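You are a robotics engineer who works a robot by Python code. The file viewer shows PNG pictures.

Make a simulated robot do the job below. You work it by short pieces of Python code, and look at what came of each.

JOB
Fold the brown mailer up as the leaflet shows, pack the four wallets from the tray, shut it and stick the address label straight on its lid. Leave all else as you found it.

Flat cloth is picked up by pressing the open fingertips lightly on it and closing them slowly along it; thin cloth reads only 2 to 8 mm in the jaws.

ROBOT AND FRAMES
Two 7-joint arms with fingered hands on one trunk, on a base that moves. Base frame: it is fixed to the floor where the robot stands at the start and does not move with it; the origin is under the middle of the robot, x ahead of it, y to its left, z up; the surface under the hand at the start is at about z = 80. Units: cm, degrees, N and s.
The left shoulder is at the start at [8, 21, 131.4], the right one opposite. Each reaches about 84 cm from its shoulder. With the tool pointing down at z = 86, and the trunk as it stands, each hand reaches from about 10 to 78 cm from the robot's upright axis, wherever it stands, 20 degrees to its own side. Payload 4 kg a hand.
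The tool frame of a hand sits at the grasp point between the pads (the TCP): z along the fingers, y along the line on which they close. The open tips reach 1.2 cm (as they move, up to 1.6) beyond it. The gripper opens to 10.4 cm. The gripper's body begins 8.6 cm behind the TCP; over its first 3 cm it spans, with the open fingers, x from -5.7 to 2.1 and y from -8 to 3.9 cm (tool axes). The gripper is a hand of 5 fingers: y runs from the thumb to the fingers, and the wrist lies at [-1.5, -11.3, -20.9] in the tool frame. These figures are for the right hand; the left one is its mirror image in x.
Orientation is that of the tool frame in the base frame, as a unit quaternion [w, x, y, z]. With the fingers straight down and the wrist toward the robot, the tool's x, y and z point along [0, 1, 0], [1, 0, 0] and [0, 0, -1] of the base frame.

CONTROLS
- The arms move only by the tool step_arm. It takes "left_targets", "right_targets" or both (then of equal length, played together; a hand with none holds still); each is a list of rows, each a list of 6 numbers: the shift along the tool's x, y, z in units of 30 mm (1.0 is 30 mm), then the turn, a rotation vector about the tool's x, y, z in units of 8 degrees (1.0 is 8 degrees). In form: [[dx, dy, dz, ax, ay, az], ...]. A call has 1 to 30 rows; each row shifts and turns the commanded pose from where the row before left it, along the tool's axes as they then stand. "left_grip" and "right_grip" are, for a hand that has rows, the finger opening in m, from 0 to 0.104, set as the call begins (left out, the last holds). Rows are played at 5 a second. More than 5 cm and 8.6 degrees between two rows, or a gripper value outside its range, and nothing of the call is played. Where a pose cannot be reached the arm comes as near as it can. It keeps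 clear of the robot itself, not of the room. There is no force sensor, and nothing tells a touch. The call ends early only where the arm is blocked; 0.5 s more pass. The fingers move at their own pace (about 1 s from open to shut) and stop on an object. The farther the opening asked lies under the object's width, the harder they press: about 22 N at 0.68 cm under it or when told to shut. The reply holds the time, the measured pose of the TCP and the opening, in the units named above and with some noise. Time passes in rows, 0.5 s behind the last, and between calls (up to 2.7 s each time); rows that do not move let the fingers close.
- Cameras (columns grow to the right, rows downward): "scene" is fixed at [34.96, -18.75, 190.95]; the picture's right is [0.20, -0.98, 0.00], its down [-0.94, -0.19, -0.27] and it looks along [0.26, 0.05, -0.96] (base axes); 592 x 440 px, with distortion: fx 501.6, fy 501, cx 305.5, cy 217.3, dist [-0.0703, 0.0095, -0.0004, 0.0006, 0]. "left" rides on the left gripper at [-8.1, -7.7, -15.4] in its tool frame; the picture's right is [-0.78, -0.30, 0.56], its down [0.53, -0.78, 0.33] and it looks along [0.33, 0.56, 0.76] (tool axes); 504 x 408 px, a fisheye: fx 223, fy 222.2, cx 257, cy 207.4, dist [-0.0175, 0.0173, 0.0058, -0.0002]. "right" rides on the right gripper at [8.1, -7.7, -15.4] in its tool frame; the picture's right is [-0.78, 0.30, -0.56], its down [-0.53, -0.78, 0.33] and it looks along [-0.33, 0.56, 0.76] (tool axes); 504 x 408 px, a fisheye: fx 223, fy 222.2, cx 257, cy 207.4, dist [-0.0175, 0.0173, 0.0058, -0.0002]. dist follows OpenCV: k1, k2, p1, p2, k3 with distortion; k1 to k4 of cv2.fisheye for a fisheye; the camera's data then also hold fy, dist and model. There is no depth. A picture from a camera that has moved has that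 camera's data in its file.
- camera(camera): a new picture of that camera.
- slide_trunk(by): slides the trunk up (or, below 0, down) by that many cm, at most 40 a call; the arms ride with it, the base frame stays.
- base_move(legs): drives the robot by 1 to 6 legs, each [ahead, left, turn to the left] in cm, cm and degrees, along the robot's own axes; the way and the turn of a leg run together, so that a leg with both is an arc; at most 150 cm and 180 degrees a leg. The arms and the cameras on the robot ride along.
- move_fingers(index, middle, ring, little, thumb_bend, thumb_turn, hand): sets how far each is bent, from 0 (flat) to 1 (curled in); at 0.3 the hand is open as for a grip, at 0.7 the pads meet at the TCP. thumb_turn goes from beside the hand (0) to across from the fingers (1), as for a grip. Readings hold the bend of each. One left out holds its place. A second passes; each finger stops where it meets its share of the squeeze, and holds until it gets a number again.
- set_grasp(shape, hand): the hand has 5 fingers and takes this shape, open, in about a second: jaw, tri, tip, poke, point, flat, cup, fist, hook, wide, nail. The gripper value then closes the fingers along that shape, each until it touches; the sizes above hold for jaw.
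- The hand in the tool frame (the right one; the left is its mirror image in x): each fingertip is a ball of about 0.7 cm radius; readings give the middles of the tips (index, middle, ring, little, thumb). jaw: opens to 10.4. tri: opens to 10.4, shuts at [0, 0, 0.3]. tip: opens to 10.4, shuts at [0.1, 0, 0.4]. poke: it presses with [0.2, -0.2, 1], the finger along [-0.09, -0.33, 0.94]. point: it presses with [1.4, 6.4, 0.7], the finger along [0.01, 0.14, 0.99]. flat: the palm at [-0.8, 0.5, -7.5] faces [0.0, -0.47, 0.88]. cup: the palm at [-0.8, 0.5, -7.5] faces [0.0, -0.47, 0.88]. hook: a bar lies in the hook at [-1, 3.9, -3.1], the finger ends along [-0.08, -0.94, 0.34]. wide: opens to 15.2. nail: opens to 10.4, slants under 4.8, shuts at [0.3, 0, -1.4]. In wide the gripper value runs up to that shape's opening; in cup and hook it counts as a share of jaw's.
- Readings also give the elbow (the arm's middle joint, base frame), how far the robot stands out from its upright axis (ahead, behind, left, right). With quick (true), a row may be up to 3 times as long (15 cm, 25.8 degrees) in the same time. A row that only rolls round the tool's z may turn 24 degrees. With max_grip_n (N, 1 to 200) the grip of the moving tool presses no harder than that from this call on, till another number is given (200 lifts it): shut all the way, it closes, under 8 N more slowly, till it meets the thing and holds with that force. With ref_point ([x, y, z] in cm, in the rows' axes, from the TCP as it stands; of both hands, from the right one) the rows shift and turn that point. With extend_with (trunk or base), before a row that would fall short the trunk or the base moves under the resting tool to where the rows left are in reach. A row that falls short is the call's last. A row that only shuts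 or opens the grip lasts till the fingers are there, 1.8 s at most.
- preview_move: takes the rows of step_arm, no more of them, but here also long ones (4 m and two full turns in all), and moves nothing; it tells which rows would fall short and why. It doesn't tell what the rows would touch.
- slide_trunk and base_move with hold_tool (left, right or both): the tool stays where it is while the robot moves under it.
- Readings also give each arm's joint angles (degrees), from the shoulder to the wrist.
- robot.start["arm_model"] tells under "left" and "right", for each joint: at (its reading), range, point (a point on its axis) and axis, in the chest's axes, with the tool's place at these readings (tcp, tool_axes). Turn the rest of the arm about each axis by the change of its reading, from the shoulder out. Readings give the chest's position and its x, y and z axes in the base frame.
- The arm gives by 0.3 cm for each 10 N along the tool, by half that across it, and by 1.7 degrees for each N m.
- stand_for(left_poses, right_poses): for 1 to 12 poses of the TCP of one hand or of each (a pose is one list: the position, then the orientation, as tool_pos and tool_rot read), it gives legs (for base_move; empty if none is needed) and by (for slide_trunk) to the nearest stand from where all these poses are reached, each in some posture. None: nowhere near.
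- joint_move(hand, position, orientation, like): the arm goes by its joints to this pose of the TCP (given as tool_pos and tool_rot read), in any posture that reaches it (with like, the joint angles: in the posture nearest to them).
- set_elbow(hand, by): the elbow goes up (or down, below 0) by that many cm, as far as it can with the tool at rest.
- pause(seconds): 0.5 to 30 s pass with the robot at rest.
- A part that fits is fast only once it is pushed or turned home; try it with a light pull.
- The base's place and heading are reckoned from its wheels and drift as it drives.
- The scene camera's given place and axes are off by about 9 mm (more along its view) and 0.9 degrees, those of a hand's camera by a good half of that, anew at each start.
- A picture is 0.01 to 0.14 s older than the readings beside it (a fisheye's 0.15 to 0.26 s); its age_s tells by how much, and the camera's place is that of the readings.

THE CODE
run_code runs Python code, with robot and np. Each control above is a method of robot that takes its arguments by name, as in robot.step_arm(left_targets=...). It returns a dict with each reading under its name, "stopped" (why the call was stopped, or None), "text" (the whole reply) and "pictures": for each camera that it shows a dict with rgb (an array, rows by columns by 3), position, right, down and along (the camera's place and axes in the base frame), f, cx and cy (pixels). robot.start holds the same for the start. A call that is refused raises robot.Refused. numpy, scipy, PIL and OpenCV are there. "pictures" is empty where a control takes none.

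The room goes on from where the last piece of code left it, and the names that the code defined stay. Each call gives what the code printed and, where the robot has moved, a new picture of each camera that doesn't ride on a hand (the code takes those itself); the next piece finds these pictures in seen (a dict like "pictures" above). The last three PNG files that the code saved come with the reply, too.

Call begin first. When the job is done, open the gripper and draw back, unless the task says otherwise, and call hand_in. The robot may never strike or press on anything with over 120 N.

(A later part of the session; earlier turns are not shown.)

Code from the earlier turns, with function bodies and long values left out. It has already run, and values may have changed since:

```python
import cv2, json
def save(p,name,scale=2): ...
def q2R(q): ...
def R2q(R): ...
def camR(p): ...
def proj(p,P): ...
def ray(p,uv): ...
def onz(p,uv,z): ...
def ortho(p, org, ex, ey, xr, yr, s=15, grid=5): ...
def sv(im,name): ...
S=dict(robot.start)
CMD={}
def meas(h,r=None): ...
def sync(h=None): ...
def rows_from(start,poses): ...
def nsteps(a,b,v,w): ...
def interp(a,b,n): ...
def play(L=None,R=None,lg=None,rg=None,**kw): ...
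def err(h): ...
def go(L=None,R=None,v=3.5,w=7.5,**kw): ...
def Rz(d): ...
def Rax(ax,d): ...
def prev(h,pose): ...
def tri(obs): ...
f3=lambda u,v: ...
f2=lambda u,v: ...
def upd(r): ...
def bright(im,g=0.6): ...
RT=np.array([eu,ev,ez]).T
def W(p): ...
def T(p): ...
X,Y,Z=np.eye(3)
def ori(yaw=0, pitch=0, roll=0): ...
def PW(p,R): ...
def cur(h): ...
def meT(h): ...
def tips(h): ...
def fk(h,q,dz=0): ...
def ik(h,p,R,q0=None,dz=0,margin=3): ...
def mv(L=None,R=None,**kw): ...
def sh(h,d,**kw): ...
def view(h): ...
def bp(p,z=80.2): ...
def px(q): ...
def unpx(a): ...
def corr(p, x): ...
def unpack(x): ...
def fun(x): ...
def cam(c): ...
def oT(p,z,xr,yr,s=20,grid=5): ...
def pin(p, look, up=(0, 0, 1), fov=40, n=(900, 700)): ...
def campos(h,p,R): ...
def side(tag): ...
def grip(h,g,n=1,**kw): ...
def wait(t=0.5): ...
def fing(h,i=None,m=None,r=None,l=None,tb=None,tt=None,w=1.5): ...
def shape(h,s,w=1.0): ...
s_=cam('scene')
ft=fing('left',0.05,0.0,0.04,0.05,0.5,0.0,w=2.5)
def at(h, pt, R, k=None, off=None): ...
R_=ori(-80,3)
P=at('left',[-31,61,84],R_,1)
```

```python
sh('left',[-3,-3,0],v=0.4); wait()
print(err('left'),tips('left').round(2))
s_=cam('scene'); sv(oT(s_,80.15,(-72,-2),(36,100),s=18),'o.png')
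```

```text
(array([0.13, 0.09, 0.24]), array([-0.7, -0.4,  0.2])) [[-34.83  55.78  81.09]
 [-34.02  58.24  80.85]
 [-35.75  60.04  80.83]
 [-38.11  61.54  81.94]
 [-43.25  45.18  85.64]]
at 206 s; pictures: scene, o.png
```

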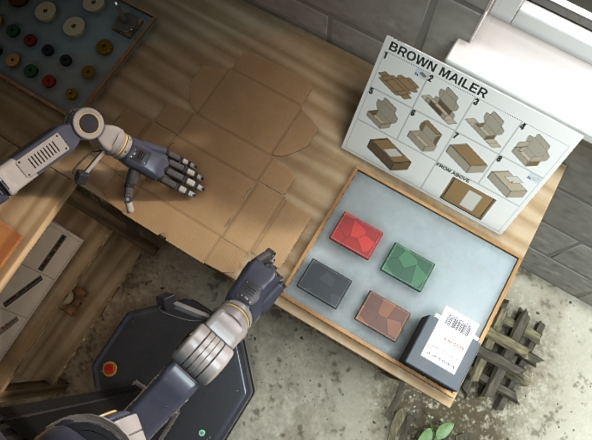

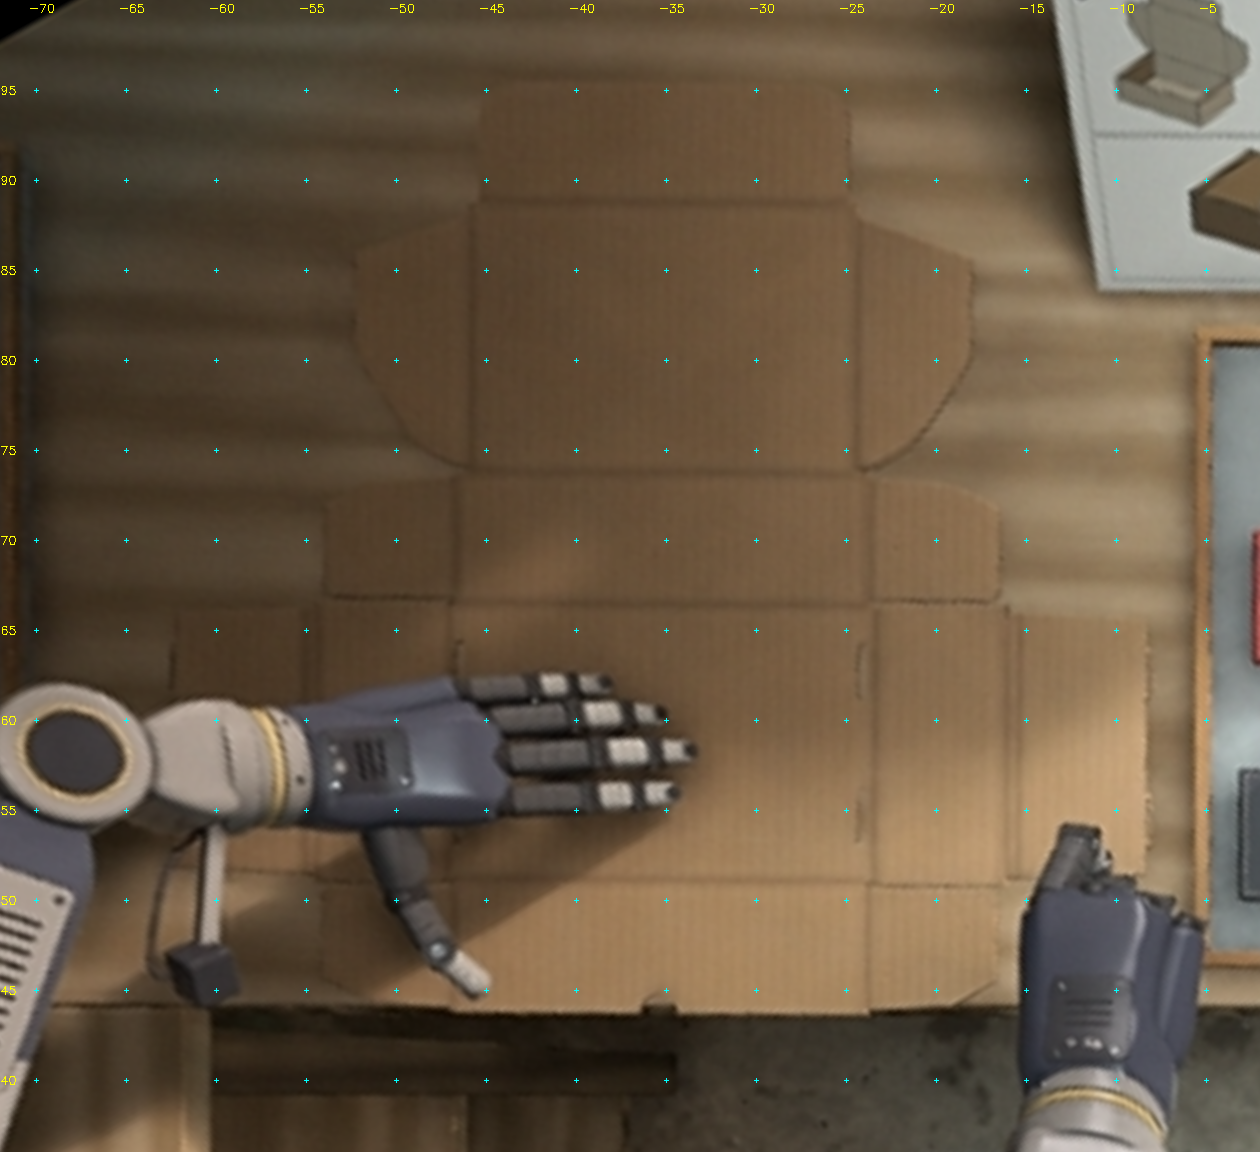

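```python
sh('left',[0,0,2.5]); sh('left',[7,8,0]); sh('left',[0,0,-3.0],v=1); wait()
print(err('left'),tips('left').round(2))
sh('left',[-4,-4,0],v=0.4); wait()
print(err('left'),tips('left').round(2))
s_=cam('scene'); sv(oT(s_,80.15,(-72,-2),(36,100),s=14),'o.png')
```

```text
(array([ 0.25, -0.06,  0.45]), array([-1.8, -0.7, -0.1])) [[-27.64  64.01  81.06]
 [-26.95  66.35  80.87]
 [-28.7   68.19  80.59]
 [-31.05  69.64  81.81]
 [-36.3   53.26  85.26]]
(array([ 0.39, -0.03,  0.6 ]), array([-1.6, -0.4,  0.5])) [[-31.81  60.22  81.3 ]
 [-31.04  62.6   80.9 ]
 [-32.7   64.02  80.74]
 [-35.17  65.84  81.93]
 [-40.26  49.43  85.46]]
at 215 s; pictures: scene, o.png
```

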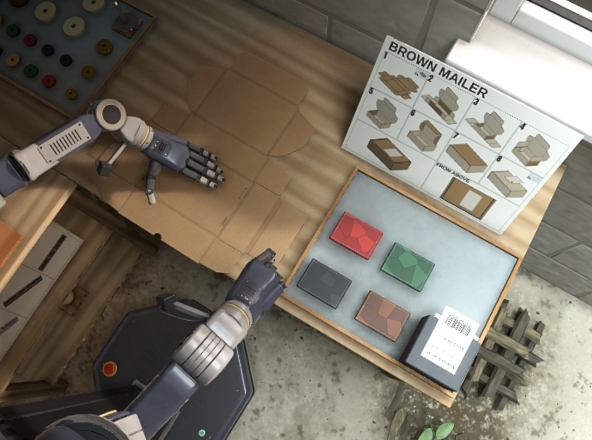

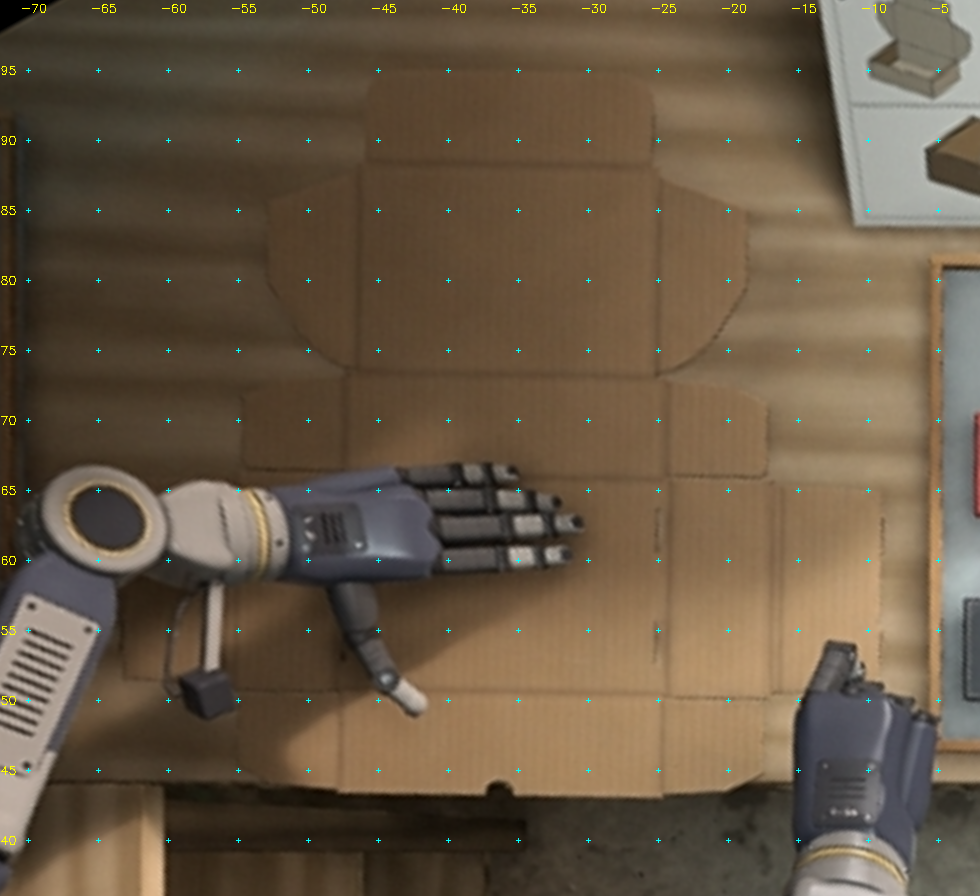

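```python
sh('left',[0,0,0.55],v=1); wait()
sh('left',[-3,-5,0],v=1.5); wait()
print(err('left'),tips('left').round(2))
sh('left',[0,0,5]); shape('left','jaw',2)
mv(L=([-38,62,84],ori(-85,0)))
shape('right','flat',2); print(S['right_fingertips'])
s_=cam('scene'); sv(oT(s_,80.15,(-72,-2),(36,100),s=18),'o.png')
```

```text
(array([0.1 , 0.01, 0.3 ]), array([-0.8, -0.3, -0.1])) [[-34.45  54.75  81.53]
 [-34.18  57.67  80.93]
 [-35.71  59.33  80.88]
 [-38.01  60.51  82.05]
 [-43.22  44.18  85.77]]
[[1.19, 9.7, -2.4], [-1.07, 10.55, -1.94], [-3.23, 9.7, -2.36], [-5.63, 7.44, -3.67], [4.19, 5.54, -4.76]]
at 226 s; pictures: scene, o.png
```

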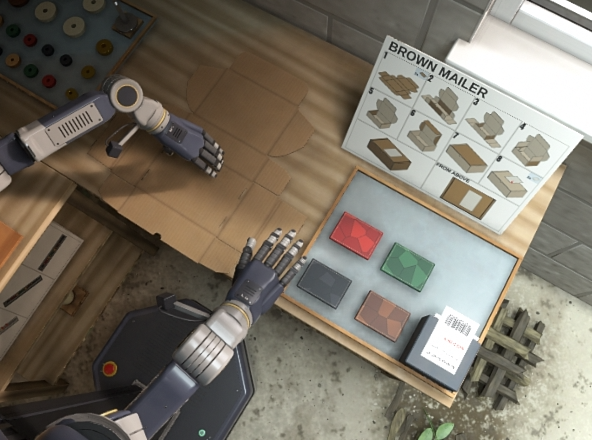

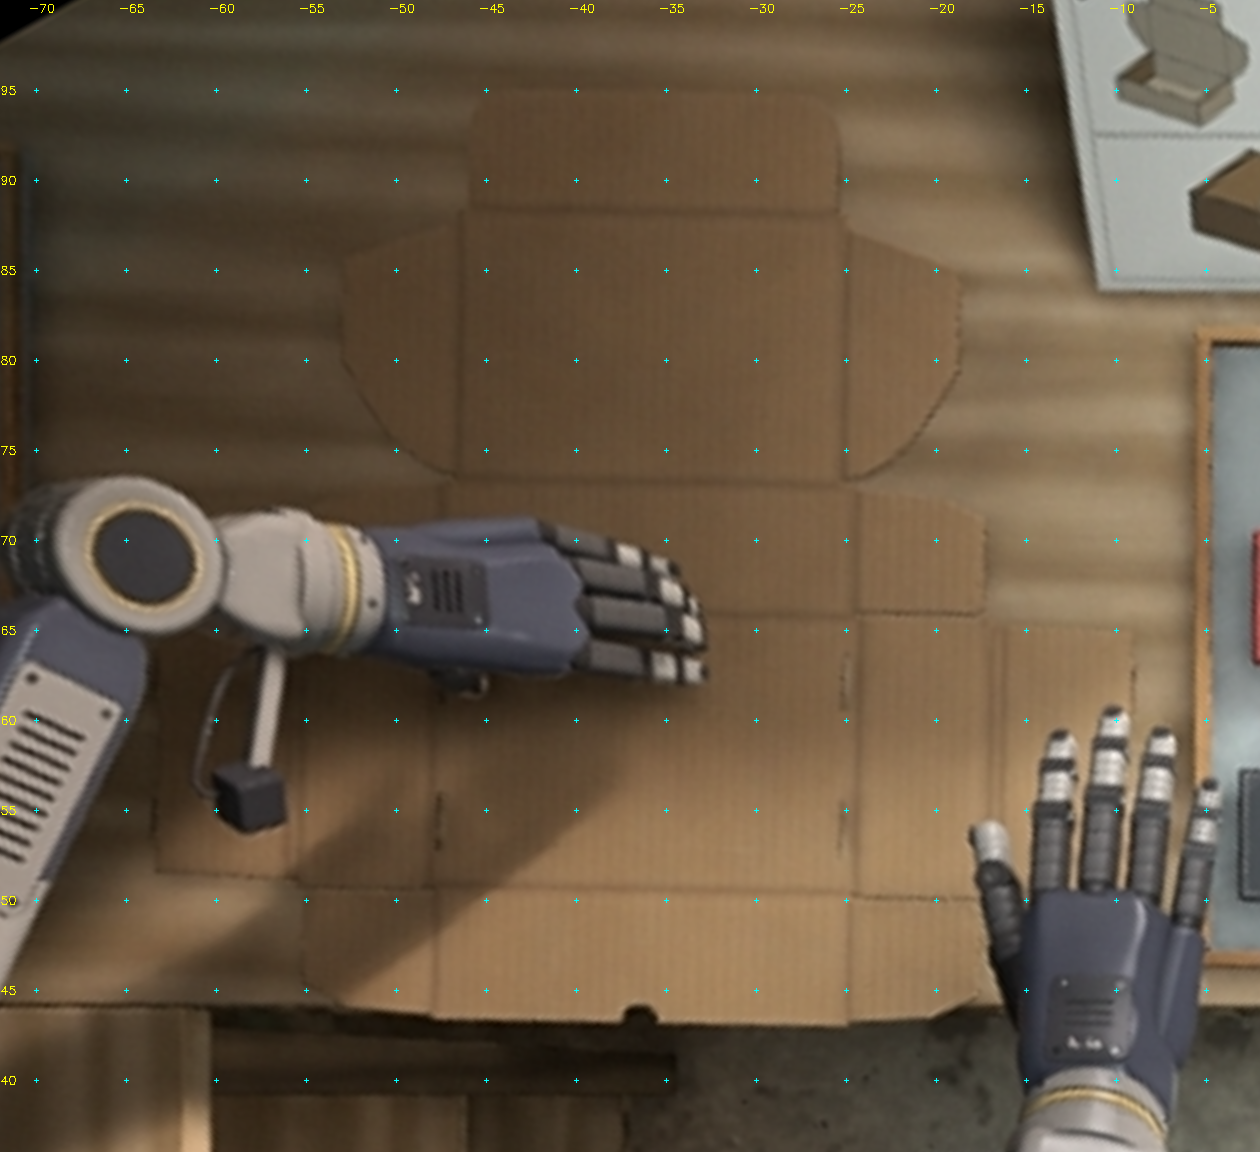

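```python
mv(L=([-39,61.5,81.1],ori(-88,0)),v=1.5)
R_=ori(15,28)
Pa=at('right',[-30,40.5,78.4],R_,1)
print(Pa[0],ik('right',*Pa))
P0=at('right',[-22,39,92],R_,1)
print(prev('right',[PW(*P0),PW(*Pa)]))
```

```text
[-28.85834197  32.10511169  71.73415668] (array([ 20.34337566, -37.6076457 , -31.05416045,  62.93392232,
        -3.10808395,  33.39921261, -18.53519921]), 0.002433621546648734, array([[ -7.0346549 ,  16.05800145, 138.465524  ],
       [ -7.03273057,  16.06790295, 131.46549536],
       [ -9.02762487,  10.96154856, 124.33008173],
       [-13.22947972,  -2.60005733, 108.7237046 ],
       [-15.99476205,   3.70225518, 101.73186212],
       [-22.26659072,  13.33232053,  84.87928541],
       [-23.91262131,  19.45433081,  81.92430143]]))
every row is in reach
right fingertips at the last pose, as now bent (base frame): [[47.2, 17.5, 78.3], [48.1, 15.1, 78.3], [47.0, 13.1, 78.3], [44.3, 11.0, 78.3], [42.8, 20.7, 78.4]]
at 227 s; pictures: scene
```

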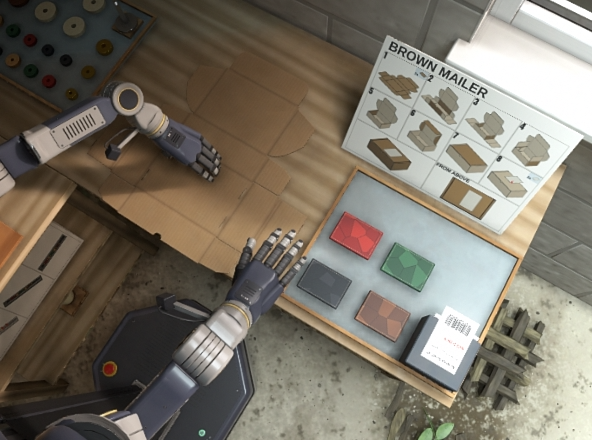

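```python
mv(R=P0); mv(R=Pa,v=2.5); wait(); print(err('right'),tips('right').round(2))
mv(R=at('right',[-30,43.2,78.5],R_,1),v=1); wait(); print(err('right'),tips('right').round(2))
def arcpt(H,out,th,r,d):
    # hinge point H, horizontal unit vector 'out' of the flat panel; th fold angle; tip centre at radius r, d off the outer face
    t=np.radians(th); out=np.array(out,float)
    return np.array(H,float)+r*(out*np.cos(t)+Z*np.sin(t))+d*(out*np.sin(t)-Z*np.cos(t))
def path(h,poses,v=1.0,w=6,**kw):
    L=[]; a=CMD[h]
    for P in poses:
        b=PW(*P); L+=interp(a,b,nsteps(a,b,v,w)); a=b
    return play(**{h[0].upper():L},**kw)
H=[-30,50.4,80.05]
om=np.array(S['right_fingertips'][1])
path('right',[at('right',arcpt(H,-Y,th,r,0.85),R_,off=om) for th,r in [(0,7.15),(8,7.0),(15,6.6),(22,6.2)]],v=0.6); wait()
print(tips('right').round(2))
p=cam('left'); save(p,'a.png',2); p=cam('right'); save(p,'b.png',2)
```

```text
(array([ 0.22,  0.08, -0.34]), array([-0.2, -0.1, -0.2])) [[-32.07  39.16  78.07]
 [-30.13  40.67  78.07]
 [-27.8   40.31  78.05]
 [-24.81  38.39  78.15]
 [-33.66  33.82  78.3 ]]
(array([ 0.14, -0.01, -0.31]), array([-0. , -0.1, -0.2])) [[-31.95  41.81  78.2 ]
 [-30.01  43.33  78.2 ]
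 [-27.68  42.96  78.17]
 [-24.69  41.05  78.26]
 [-33.53  36.48  78.44]]
[[-31.9   42.75  81.52]
 [-30.03  44.23  81.23]
 [-27.63  43.84  81.35]
 [-24.65  42.01  81.59]
 [-33.48  37.41  81.75]]
at 236 s; pictures: scene, a.png, b.png
```

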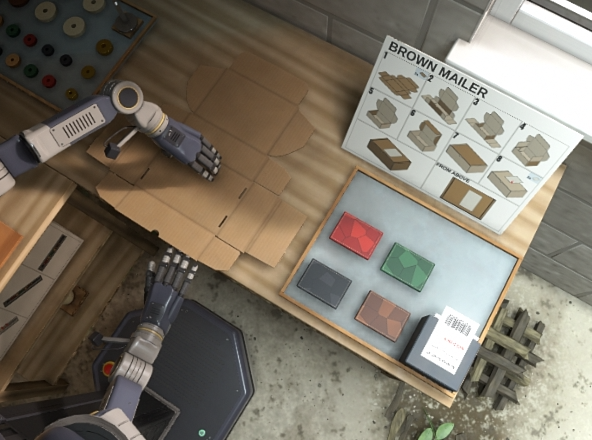

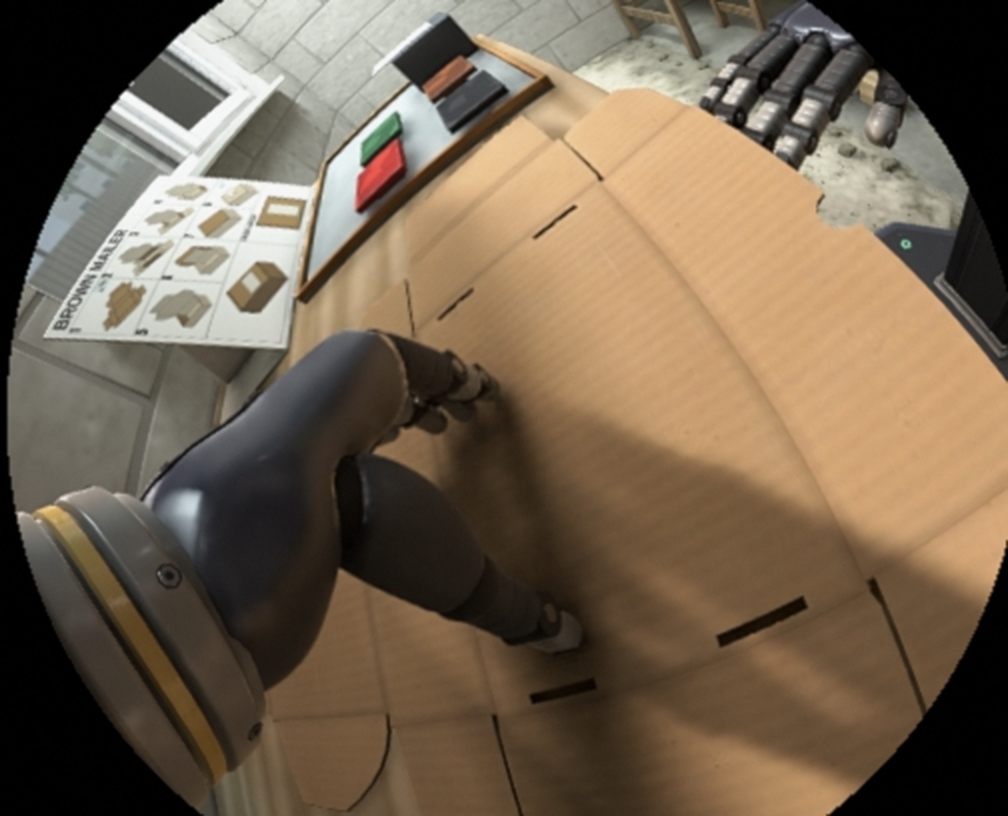

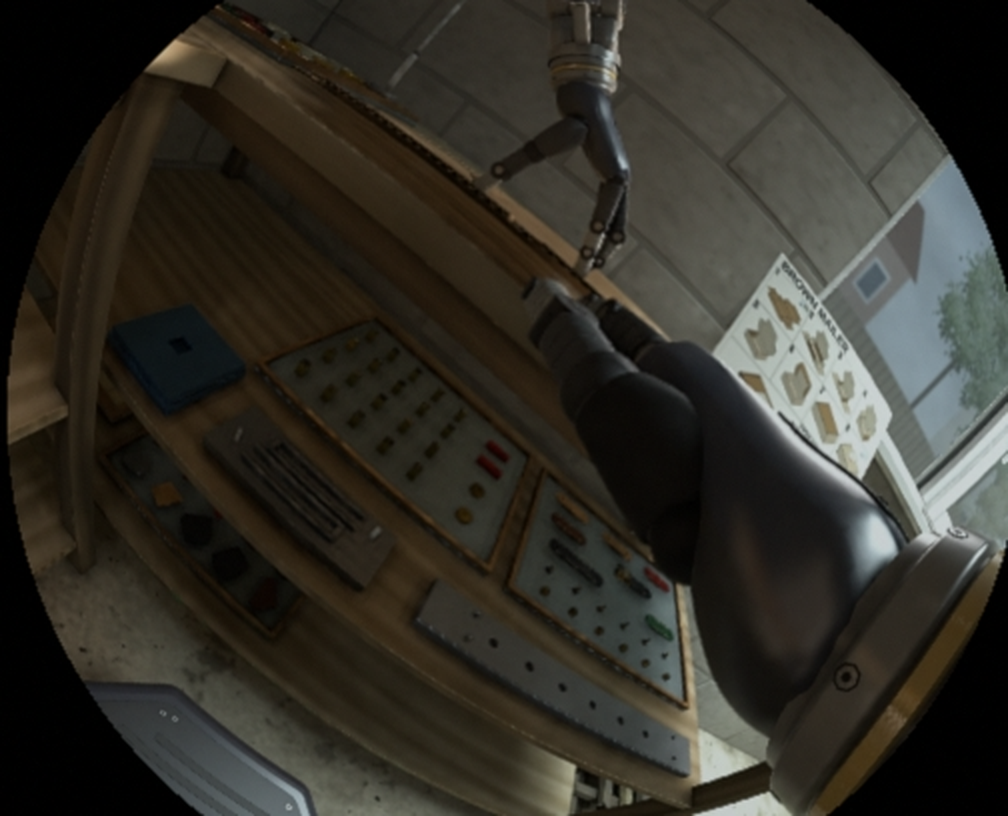

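```python
A_,B_,H_=11.85,7.7,7.4
def Tm(R=np.eye(3),t=(0,0,0)):
    M=np.eye(4); M[:3,:3]=R; M[:3,3]=t; return M
def hinge(o,out,ang):
    # child frame: origin o, x along hinge, y = outward (in parent's plane), z = inner face normal; folded by ang toward the inner face
    y=np.array([out[0],out[1],0.]); x=np.cross(y,Z)
    return Tm(np.array([x,y,Z]).T@Rax(X,ang),[o[0],o[1],0])
BX=dict(u=-36.2,v=58.15,z=80.05,yaw=-1,tx=0,ty=0,F=0,B=0,lid=0,tuck=0,FL=0,FR=0,BL=0,BR=0,SL=0,SR=0,SL1=0,SR1=0,SL2=0,SR2=0,DL=0,DR=0)
def frames(b):
    M={}; M['floor']=Tm(Rz(b['yaw'])@Rax(X,b['tx'])@Rax(Y,b['ty']),[b['u'],b['v'],b['z']])
    M['F']=M['floor']@hinge((0,-B_),(0,-1),b['F']); M['B']=M['floor']@hinge((0,B_),(0,1),b['B'])
    M['FL']=M['F']@hinge((11.62,0),(1,0),b['FL']); M['FR']=M['F']@hinge((-11.62,0),(-1,0),b['FR'])
    M['BR']=M['B']@hinge((11.62,0),(1,0),b['BR']); M['BL']=M['B']@hinge((-11.62,0),(-1,0),b['BL'])
    M['lid']=M['B']@hinge((0,H_),(0,1),b['lid']); M['tuck']=M['lid']@hinge((0,14.95),(0,1),b['tuck'])
    M['DR']=M['lid']@hinge((10.8,0),(1,0),b['DR']); M['DL']=M['lid']@hinge((-10.8,0),(-1,0),b['DL'])
    for s,k in ((-1,'SL'),(1,'SR')):
        M[k]=M['floor']@hinge((s*A_,0),(s,0),b[k]); M[k+'1']=M[k]@hinge((0,H_),(0,1),b[k+'1']); M[k+'2']=M[k+'1']@hinge((0,0.72),(0,1),b[k+'2'])
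    return M
rect=lambda a,h:[(-a,0),(a,0),(a,h),(-a,h)]
ear=[(0.25,0),(7.1,0),(6.8,4.8),(5.6,7.2),(0.25,7.2)]
dust=[(0,0),(14.2,0),(11.8,6.3),(6.8,6.3),(4.2,5.0),(1.6,3.2),(0.4,1.7)]
mir=lambda P:[(-x,y) for x,y in P]
POLY={'floor':[(-A_,-B_),(A_,-B_),(A_,B_),(-A_,B_)],'F':rect(11.62,H_),'B':rect(11.62,H_),'lid':rect(10.8,14.95),
 'tuck':[(-10.4,0),(10.4,0),(10.3,4.5),(9.6,5.9),(8.3,6.5),(-8.3,6.5),(-9.6,5.9),(-10.3,4.5)],
 'FL':mir(ear),'FR':ear,'BR':mir(ear),'BL':ear,'DR':mir(dust),'DL':dust}
for k in ('SL','SR'): POLY[k]=rect(7.7,H_); POLY[k+'1']=rect(7.45,0.72); POLY[k+'2']=[(-7.45,0),(7.45,0),(7.15,7.15),(-7.15,7.15)]
def pt(b,k,x,y,z=0): return (frames(b)[k]@np.array([x,y,z,1.]))[:3]
def polys(b):
    M=frames(b); return {k:(np.c_[np.array(P,float),np.zeros(len(P)),np.ones(len(P))]@M[k].T)[:,:3] for k,P in POLY.items()}
def draw(q,b,keys=None,col=(0,255,0),g=0.75):
    im=bright(q['rgb'],g).copy()
    for k,P in polys(b).items():
        if keys and k not in keys: continue
        for i in range(len(P)):
            a,c=P[i],P[(i+1)%len(P)]; n=max(2,int(np.linalg.norm(c-a)/0.5))
            L=(a+(c-a)*np.linspace(0,1,n)[:,None])@RT.T
            ok=(L-q['position'])@q['along']>1
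            for uv in proj(q,L[ok]):
                if abs(uv).max()<5000: cv2.circle(im,(int(round(uv[0])),int(round(uv[1]))),1,col,-1)
    return im
def up(p,s):
    q=dict(p); q['rgb']=cv2.resize(p['rgb'],None,fx=s,fy=s,interpolation=cv2.INTER_CUBIC)
    q['f']=p['f']*s;q['fy']=p['fy']*s;q['cx']=(p['cx']+.5)*s-.5;q['cy']=(p['cy']+.5)*s-.5; return q
def scv(p=None,look=None,fov=34,n=(1100,1000)):
    return pin(p or cam('scene'),look if look is not None else [BX['u'],BX['v']+8,83],up=(0,1,0),fov=fov,n=n)
BX['F']=20
pl=up(cam('left'),2.4); qs=scv()
sv(draw(pl,BX),'a.png'); sv(draw(qs,BX),'b.png'); print(err('left'),tips('left').round(2))
```

```text
(array([0.13, 0.09, 0.57]), array([-0.8, -0.1,  0.1])) [[-33.18  61.16  81.48]
 [-33.26  62.98  81.4 ]
 [-33.33  64.51  81.75]
 [-33.66  66.06  83.66]
 [-45.18  61.41  81.4 ]]
at 236 s; pictures: a.png, b.png
```

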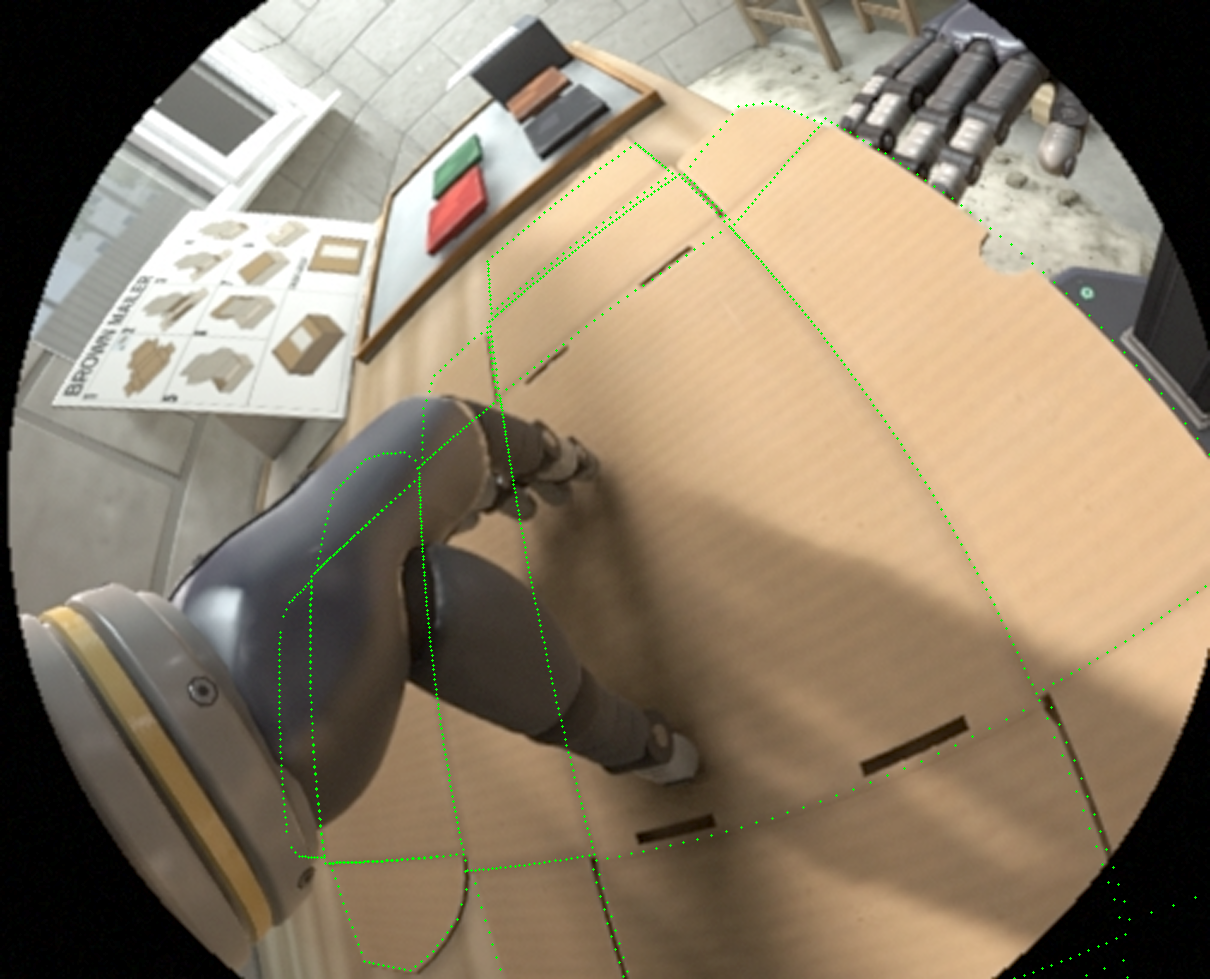

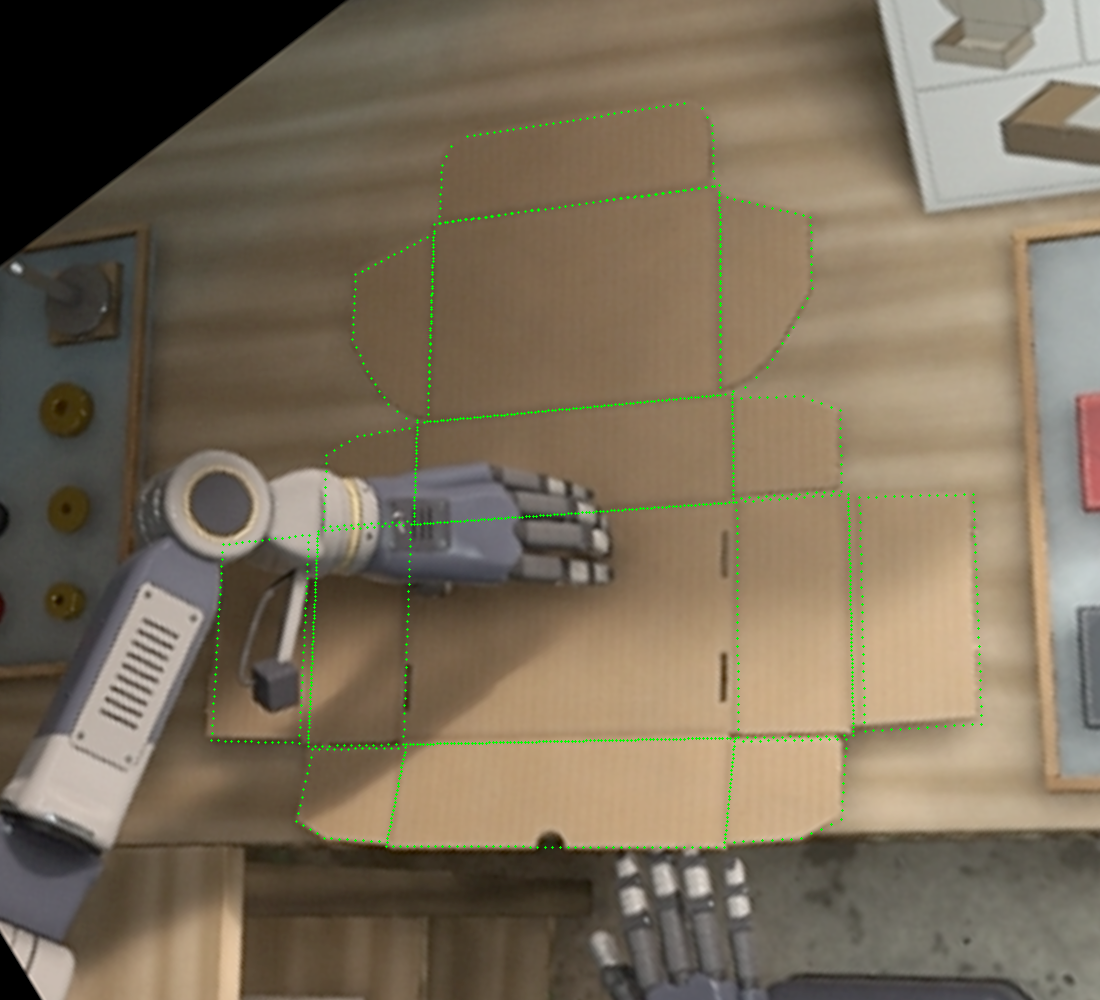

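```python
path('right',[at('right',arcpt(H,-Y,th,r,0.85),R_,off=om) for th,r in [(15,6.7),(8,7.1),(0,7.3),(-6,7.3)]],v=0.6); wait()
print(err('left'),tips('left').round(2))
sh('left',[0,0,2]); shape('left','tip',1.5)
RL=Rax(X,-20)@ori(-90,0)
print(S['left_fingertips'],(np.array(S['left_fingertips'])@RL.T).round(2))
PL=(np.array([-36.5,52.6,83]),RL); print(ik('left',*PL))
mv(L=PL)
for z in [81.6,81.3,81.0,80.8]:
    mv(L=([-36.5,52.6,z],None),v=1.5); wait()
    print(z,err('left'),tips('left')[[0,4]].round(2))
pl=up(cam('left'),2.4); qs=scv(); BX['F']=0
sv(draw(pl,BX),'a.png'); sv(draw(qs,BX),'b.png')
```

```text
(array([0.06, 0.15, 0.38]), array([-0.5, -0.2,  0.1])) [[-33.21  61.08  81.26]
 [-33.3   62.9   81.17]
 [-33.37  64.42  81.53]
 [-33.69  65.97  83.43]
 [-45.22  61.32  81.25]]
[[-0.03, 5.79, 0.2], [0.88, -0.42, -4.67], [2.51, -0.76, -5.54], [3.66, -0.82, -6.25], [0.0, -6.0, 0.22]] [[ 5.79 -0.1  -0.18]
 [-0.42  2.42  4.09]
 [-0.76  4.25  4.35]
 [-0.82  5.58  4.62]
 [-6.   -0.08 -0.21]]
(array([ 26.65204717,  43.62151639, -67.13015706,  48.50057588,
        83.3269575 , -80.57632494, -72.58436482]), 0.00014751507901987119, array([[-48.94488047,  16.84100891, 138.295832  ],
       [-48.94219216,  16.84633116, 131.29579742],
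       [-51.61283685,  22.44512291, 124.77914112],
       [-59.2663344 ,  34.22249182, 109.03216574],
       [-54.67053873,  42.79884697, 107.8110665 ],
       [-47.84638139,  61.17188922, 102.14403614],
       [-43.6348129 ,  59.25385292,  96.88899875]]))
81.6 (array([-0.21,  0.11, -0.05]), array([ 0. , -0.2,  0.2])) [[-30.75  52.29  81.36]
 [-42.54  52.28  81.35]]
81.3 (array([-0.06,  0.21,  0.07]), array([-0.1, -0.1,  0.3])) [[-30.89  52.41  81.19]
 [-42.68  52.37  81.16]]
81.0 (array([-0.01,  0.05,  0.16]), array([ 0. , -0.2,  0.2])) [[-30.76  52.5   80.97]
 [-42.58  52.43  81.01]]
80.8 (array([-0.09, -0.04,  0.18]), array([-0.1, -0.1,  0.2])) [[-30.64  52.45  80.81]
 [-42.39  52.42  80.95]]
at 247 s; pictures: scene, a.png, b.png
```

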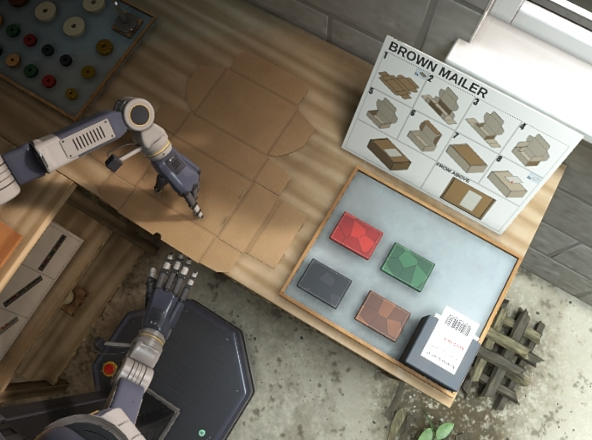

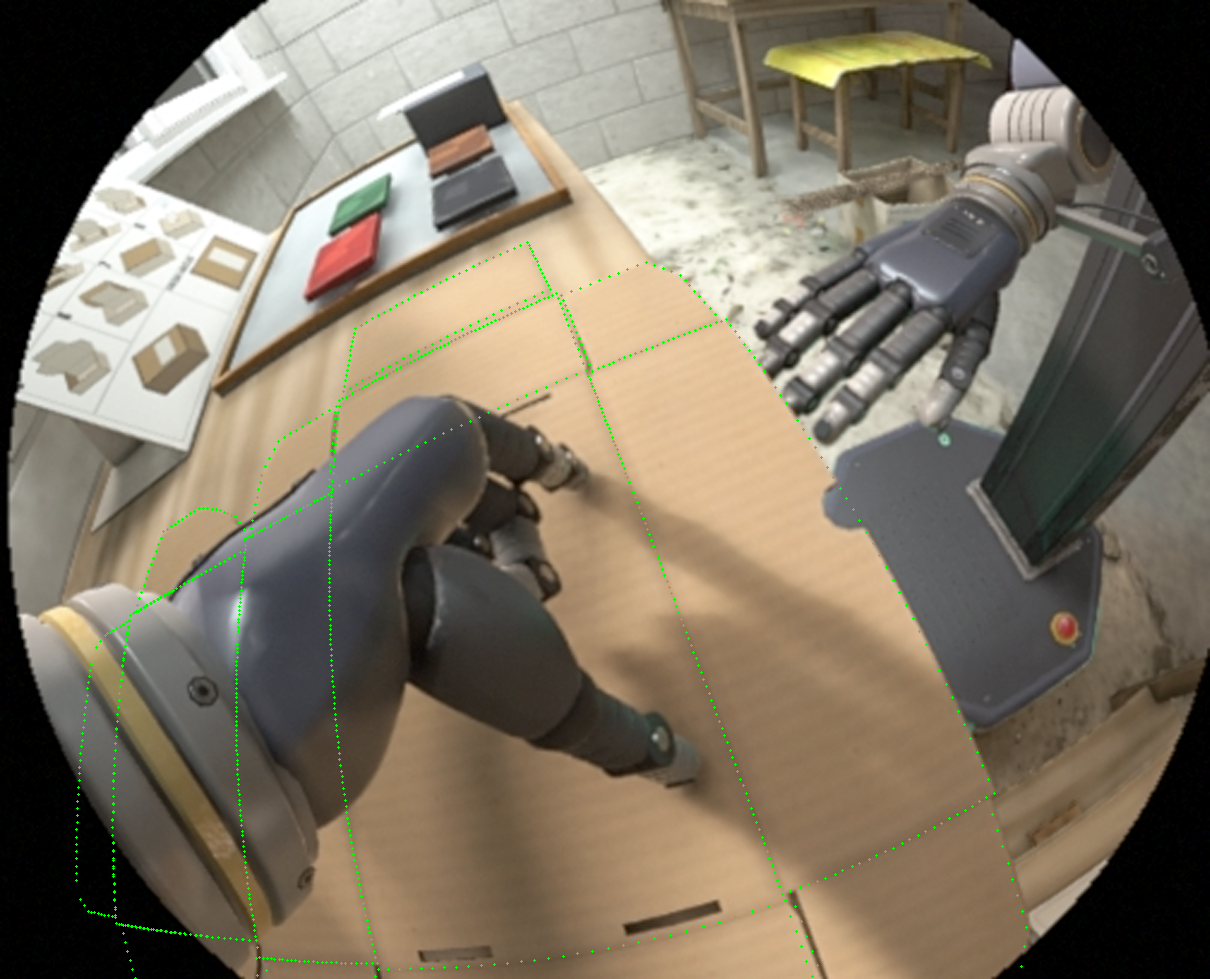

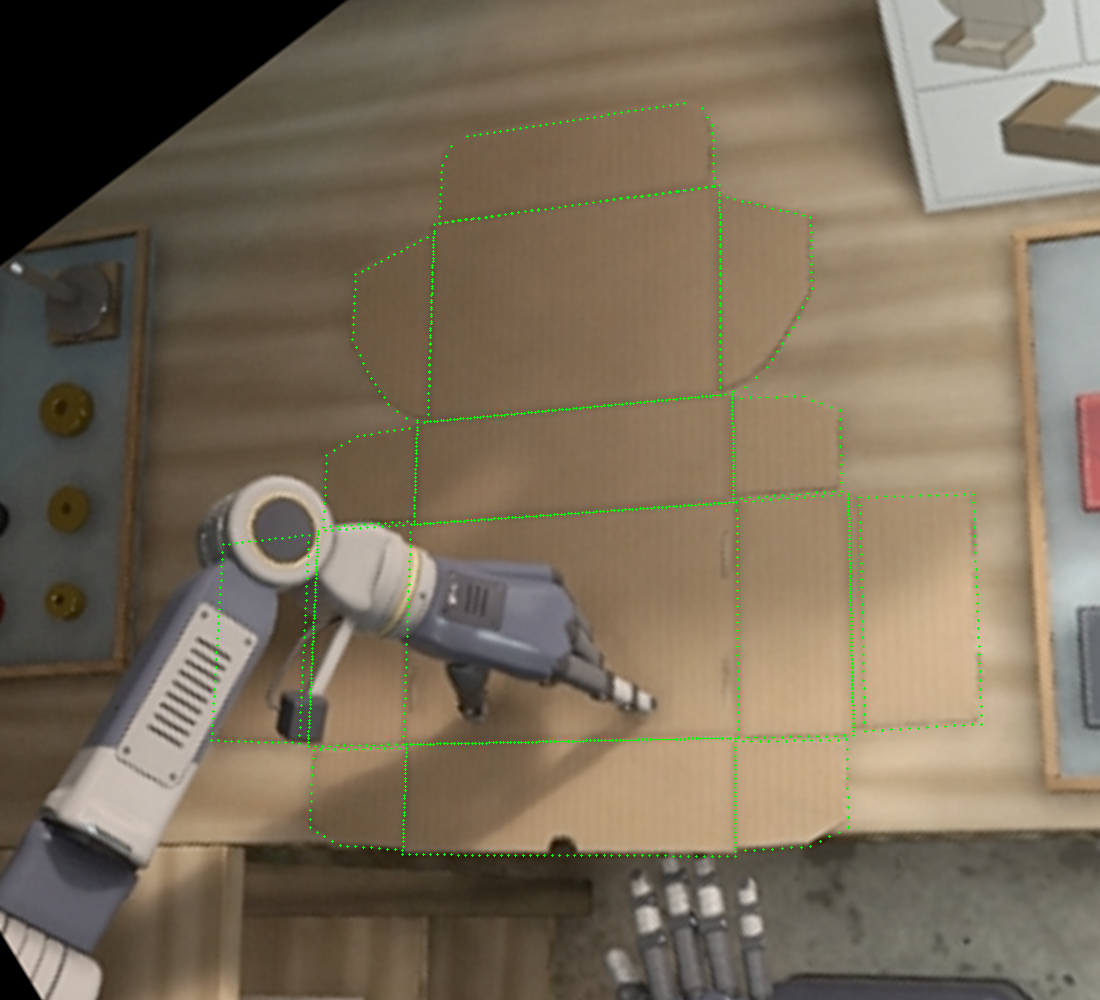

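```python
mv(L=([-36.5,52.6,80.65],None),v=1.5)
path('right',[at('right',arcpt(H,-Y,th,r,0.85),R_,off=om) for th,r in [(0,7.15),(8,7.0),(15,6.6),(22,6.2),(30,6),(38,6),(45,6)]],v=0.6); wait()
print(err('left'),tips('left')[[0,4]].round(2),err('right'),tips('right')[1].round(2))
BX['F']=45; sv(draw(up(cam('left'),2.0),BX),'a.png')
path('right',[at('right',arcpt(H,-Y,th,6,0.85),R_,off=om) for th in range(50,96,5)],v=0.6); wait()
print(err('left'),tips('left')[[0,4]].round(2),err('right'),tips('right')[1].round(2))
BX['F']=95; sv(draw(up(cam('left'),2.0),BX),'b.png')
```

```text
(array([ 0.37, -0.09,  0.46]), array([ 0.6, -0.7,  0.1])) [[-30.73  52.94  80.78]
 [-42.31  53.06  81.18]] (array([-0.06, -0.11, -0.06]), array([-0.1, -0. , -0.3])) [-29.78  45.57  83.55]
(array([ 0.23, -0.13,  0.53]), array([ 0.6, -0.6,  0. ])) [[-30.49  52.85  80.94]
 [-42.11  52.74  81.2 ]] (array([0.01, 0.1 , 0.32]), array([-0.5, -1.7, -0.3])) [-30.17  50.01  87.71]
at 256 s; pictures: scene, a.png, b.png
```

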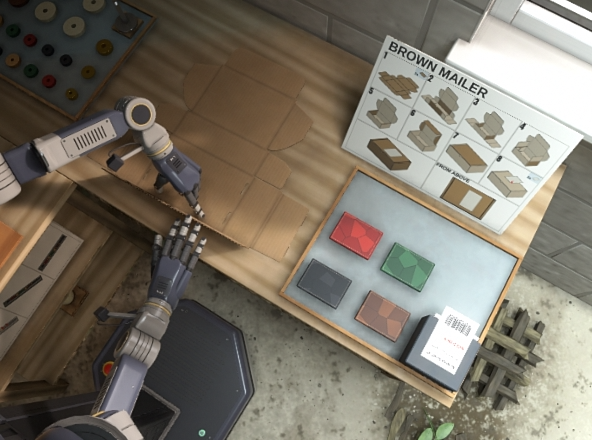

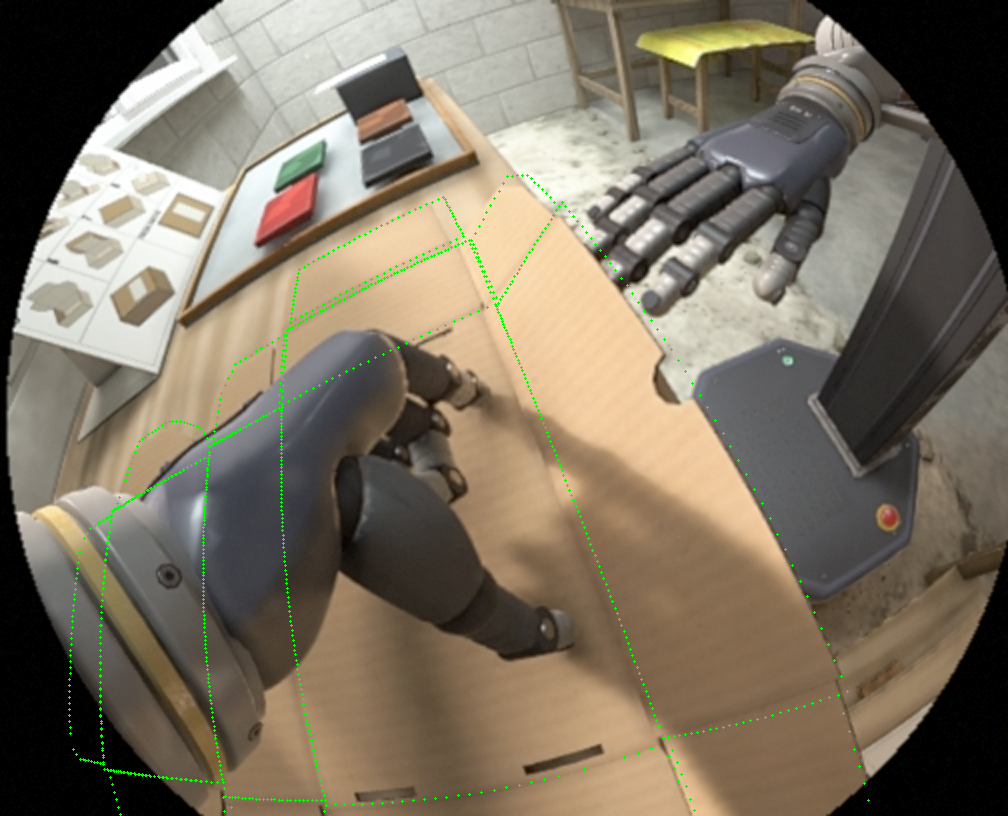

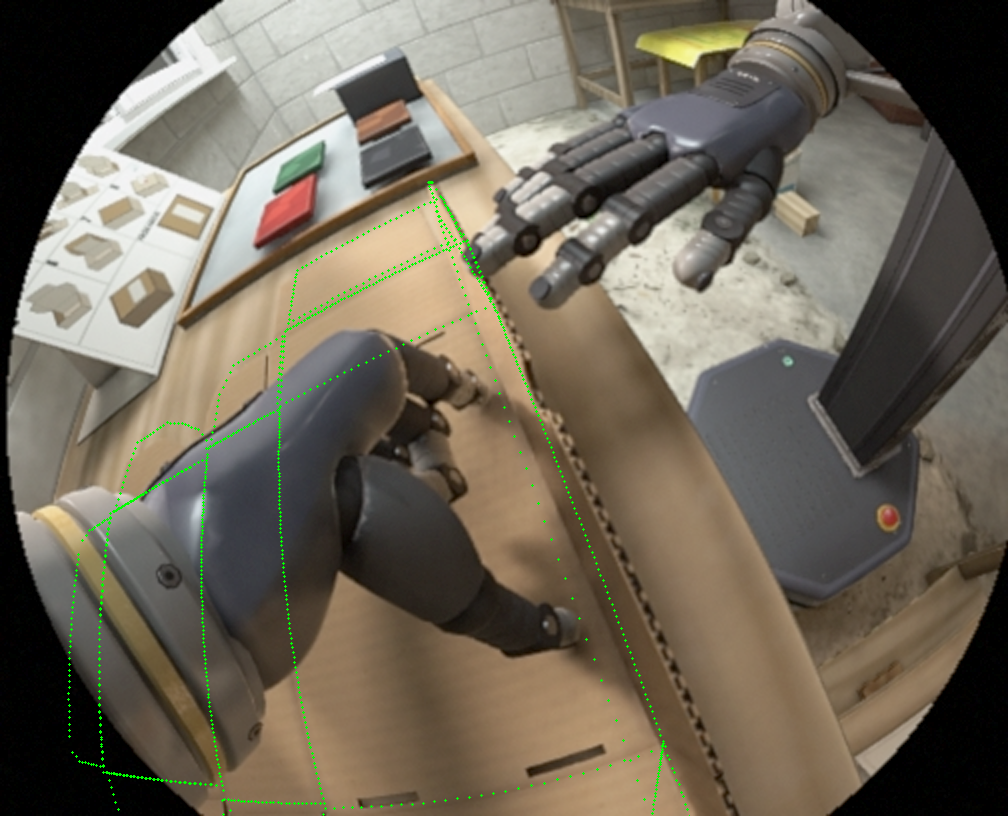

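```python
print(S['right_fingertips'])
path('right',[at('right',arcpt(H,-Y,th,r,0.85),R_,off=om) for th,r in [(85,6),(75,6),(60,6),(45,6),(30,6.3)]],v=0.7); wait()
print(err('left'),tips('left')[[0,4]].round(2),err('right'),tips('right')[1].round(2))
sh('right',[0,-3,0]); wait(1)
BX['F']=45; pl=up(cam('left'),2.0); sv(draw(pl,BX),'a.png'); qs=scv(); sv(draw(qs,BX),'b.png'); pr=up(cam('right'),2); sv(draw(pr,BX),'c.png')
```

```text
[[1.19, 9.7, -2.4], [-0.98, 11.22, -2.75], [-3.24, 9.69, -2.39], [-5.63, 7.44, -3.67], [4.09, 5.62, -4.85]]
(array([ 0.29, -0.16,  0.42]), array([ 0.5, -0.7,  0.1])) [[-30.43  52.95  80.79]
 [-42.41  52.83  81.02]] (array([-0.05,  0.06, -0.15]), array([-0. , -0.1, -0.2])) [-30.    44.56  82.33]
at 266 s; pictures: scene, a.png, b.png, c.png
```

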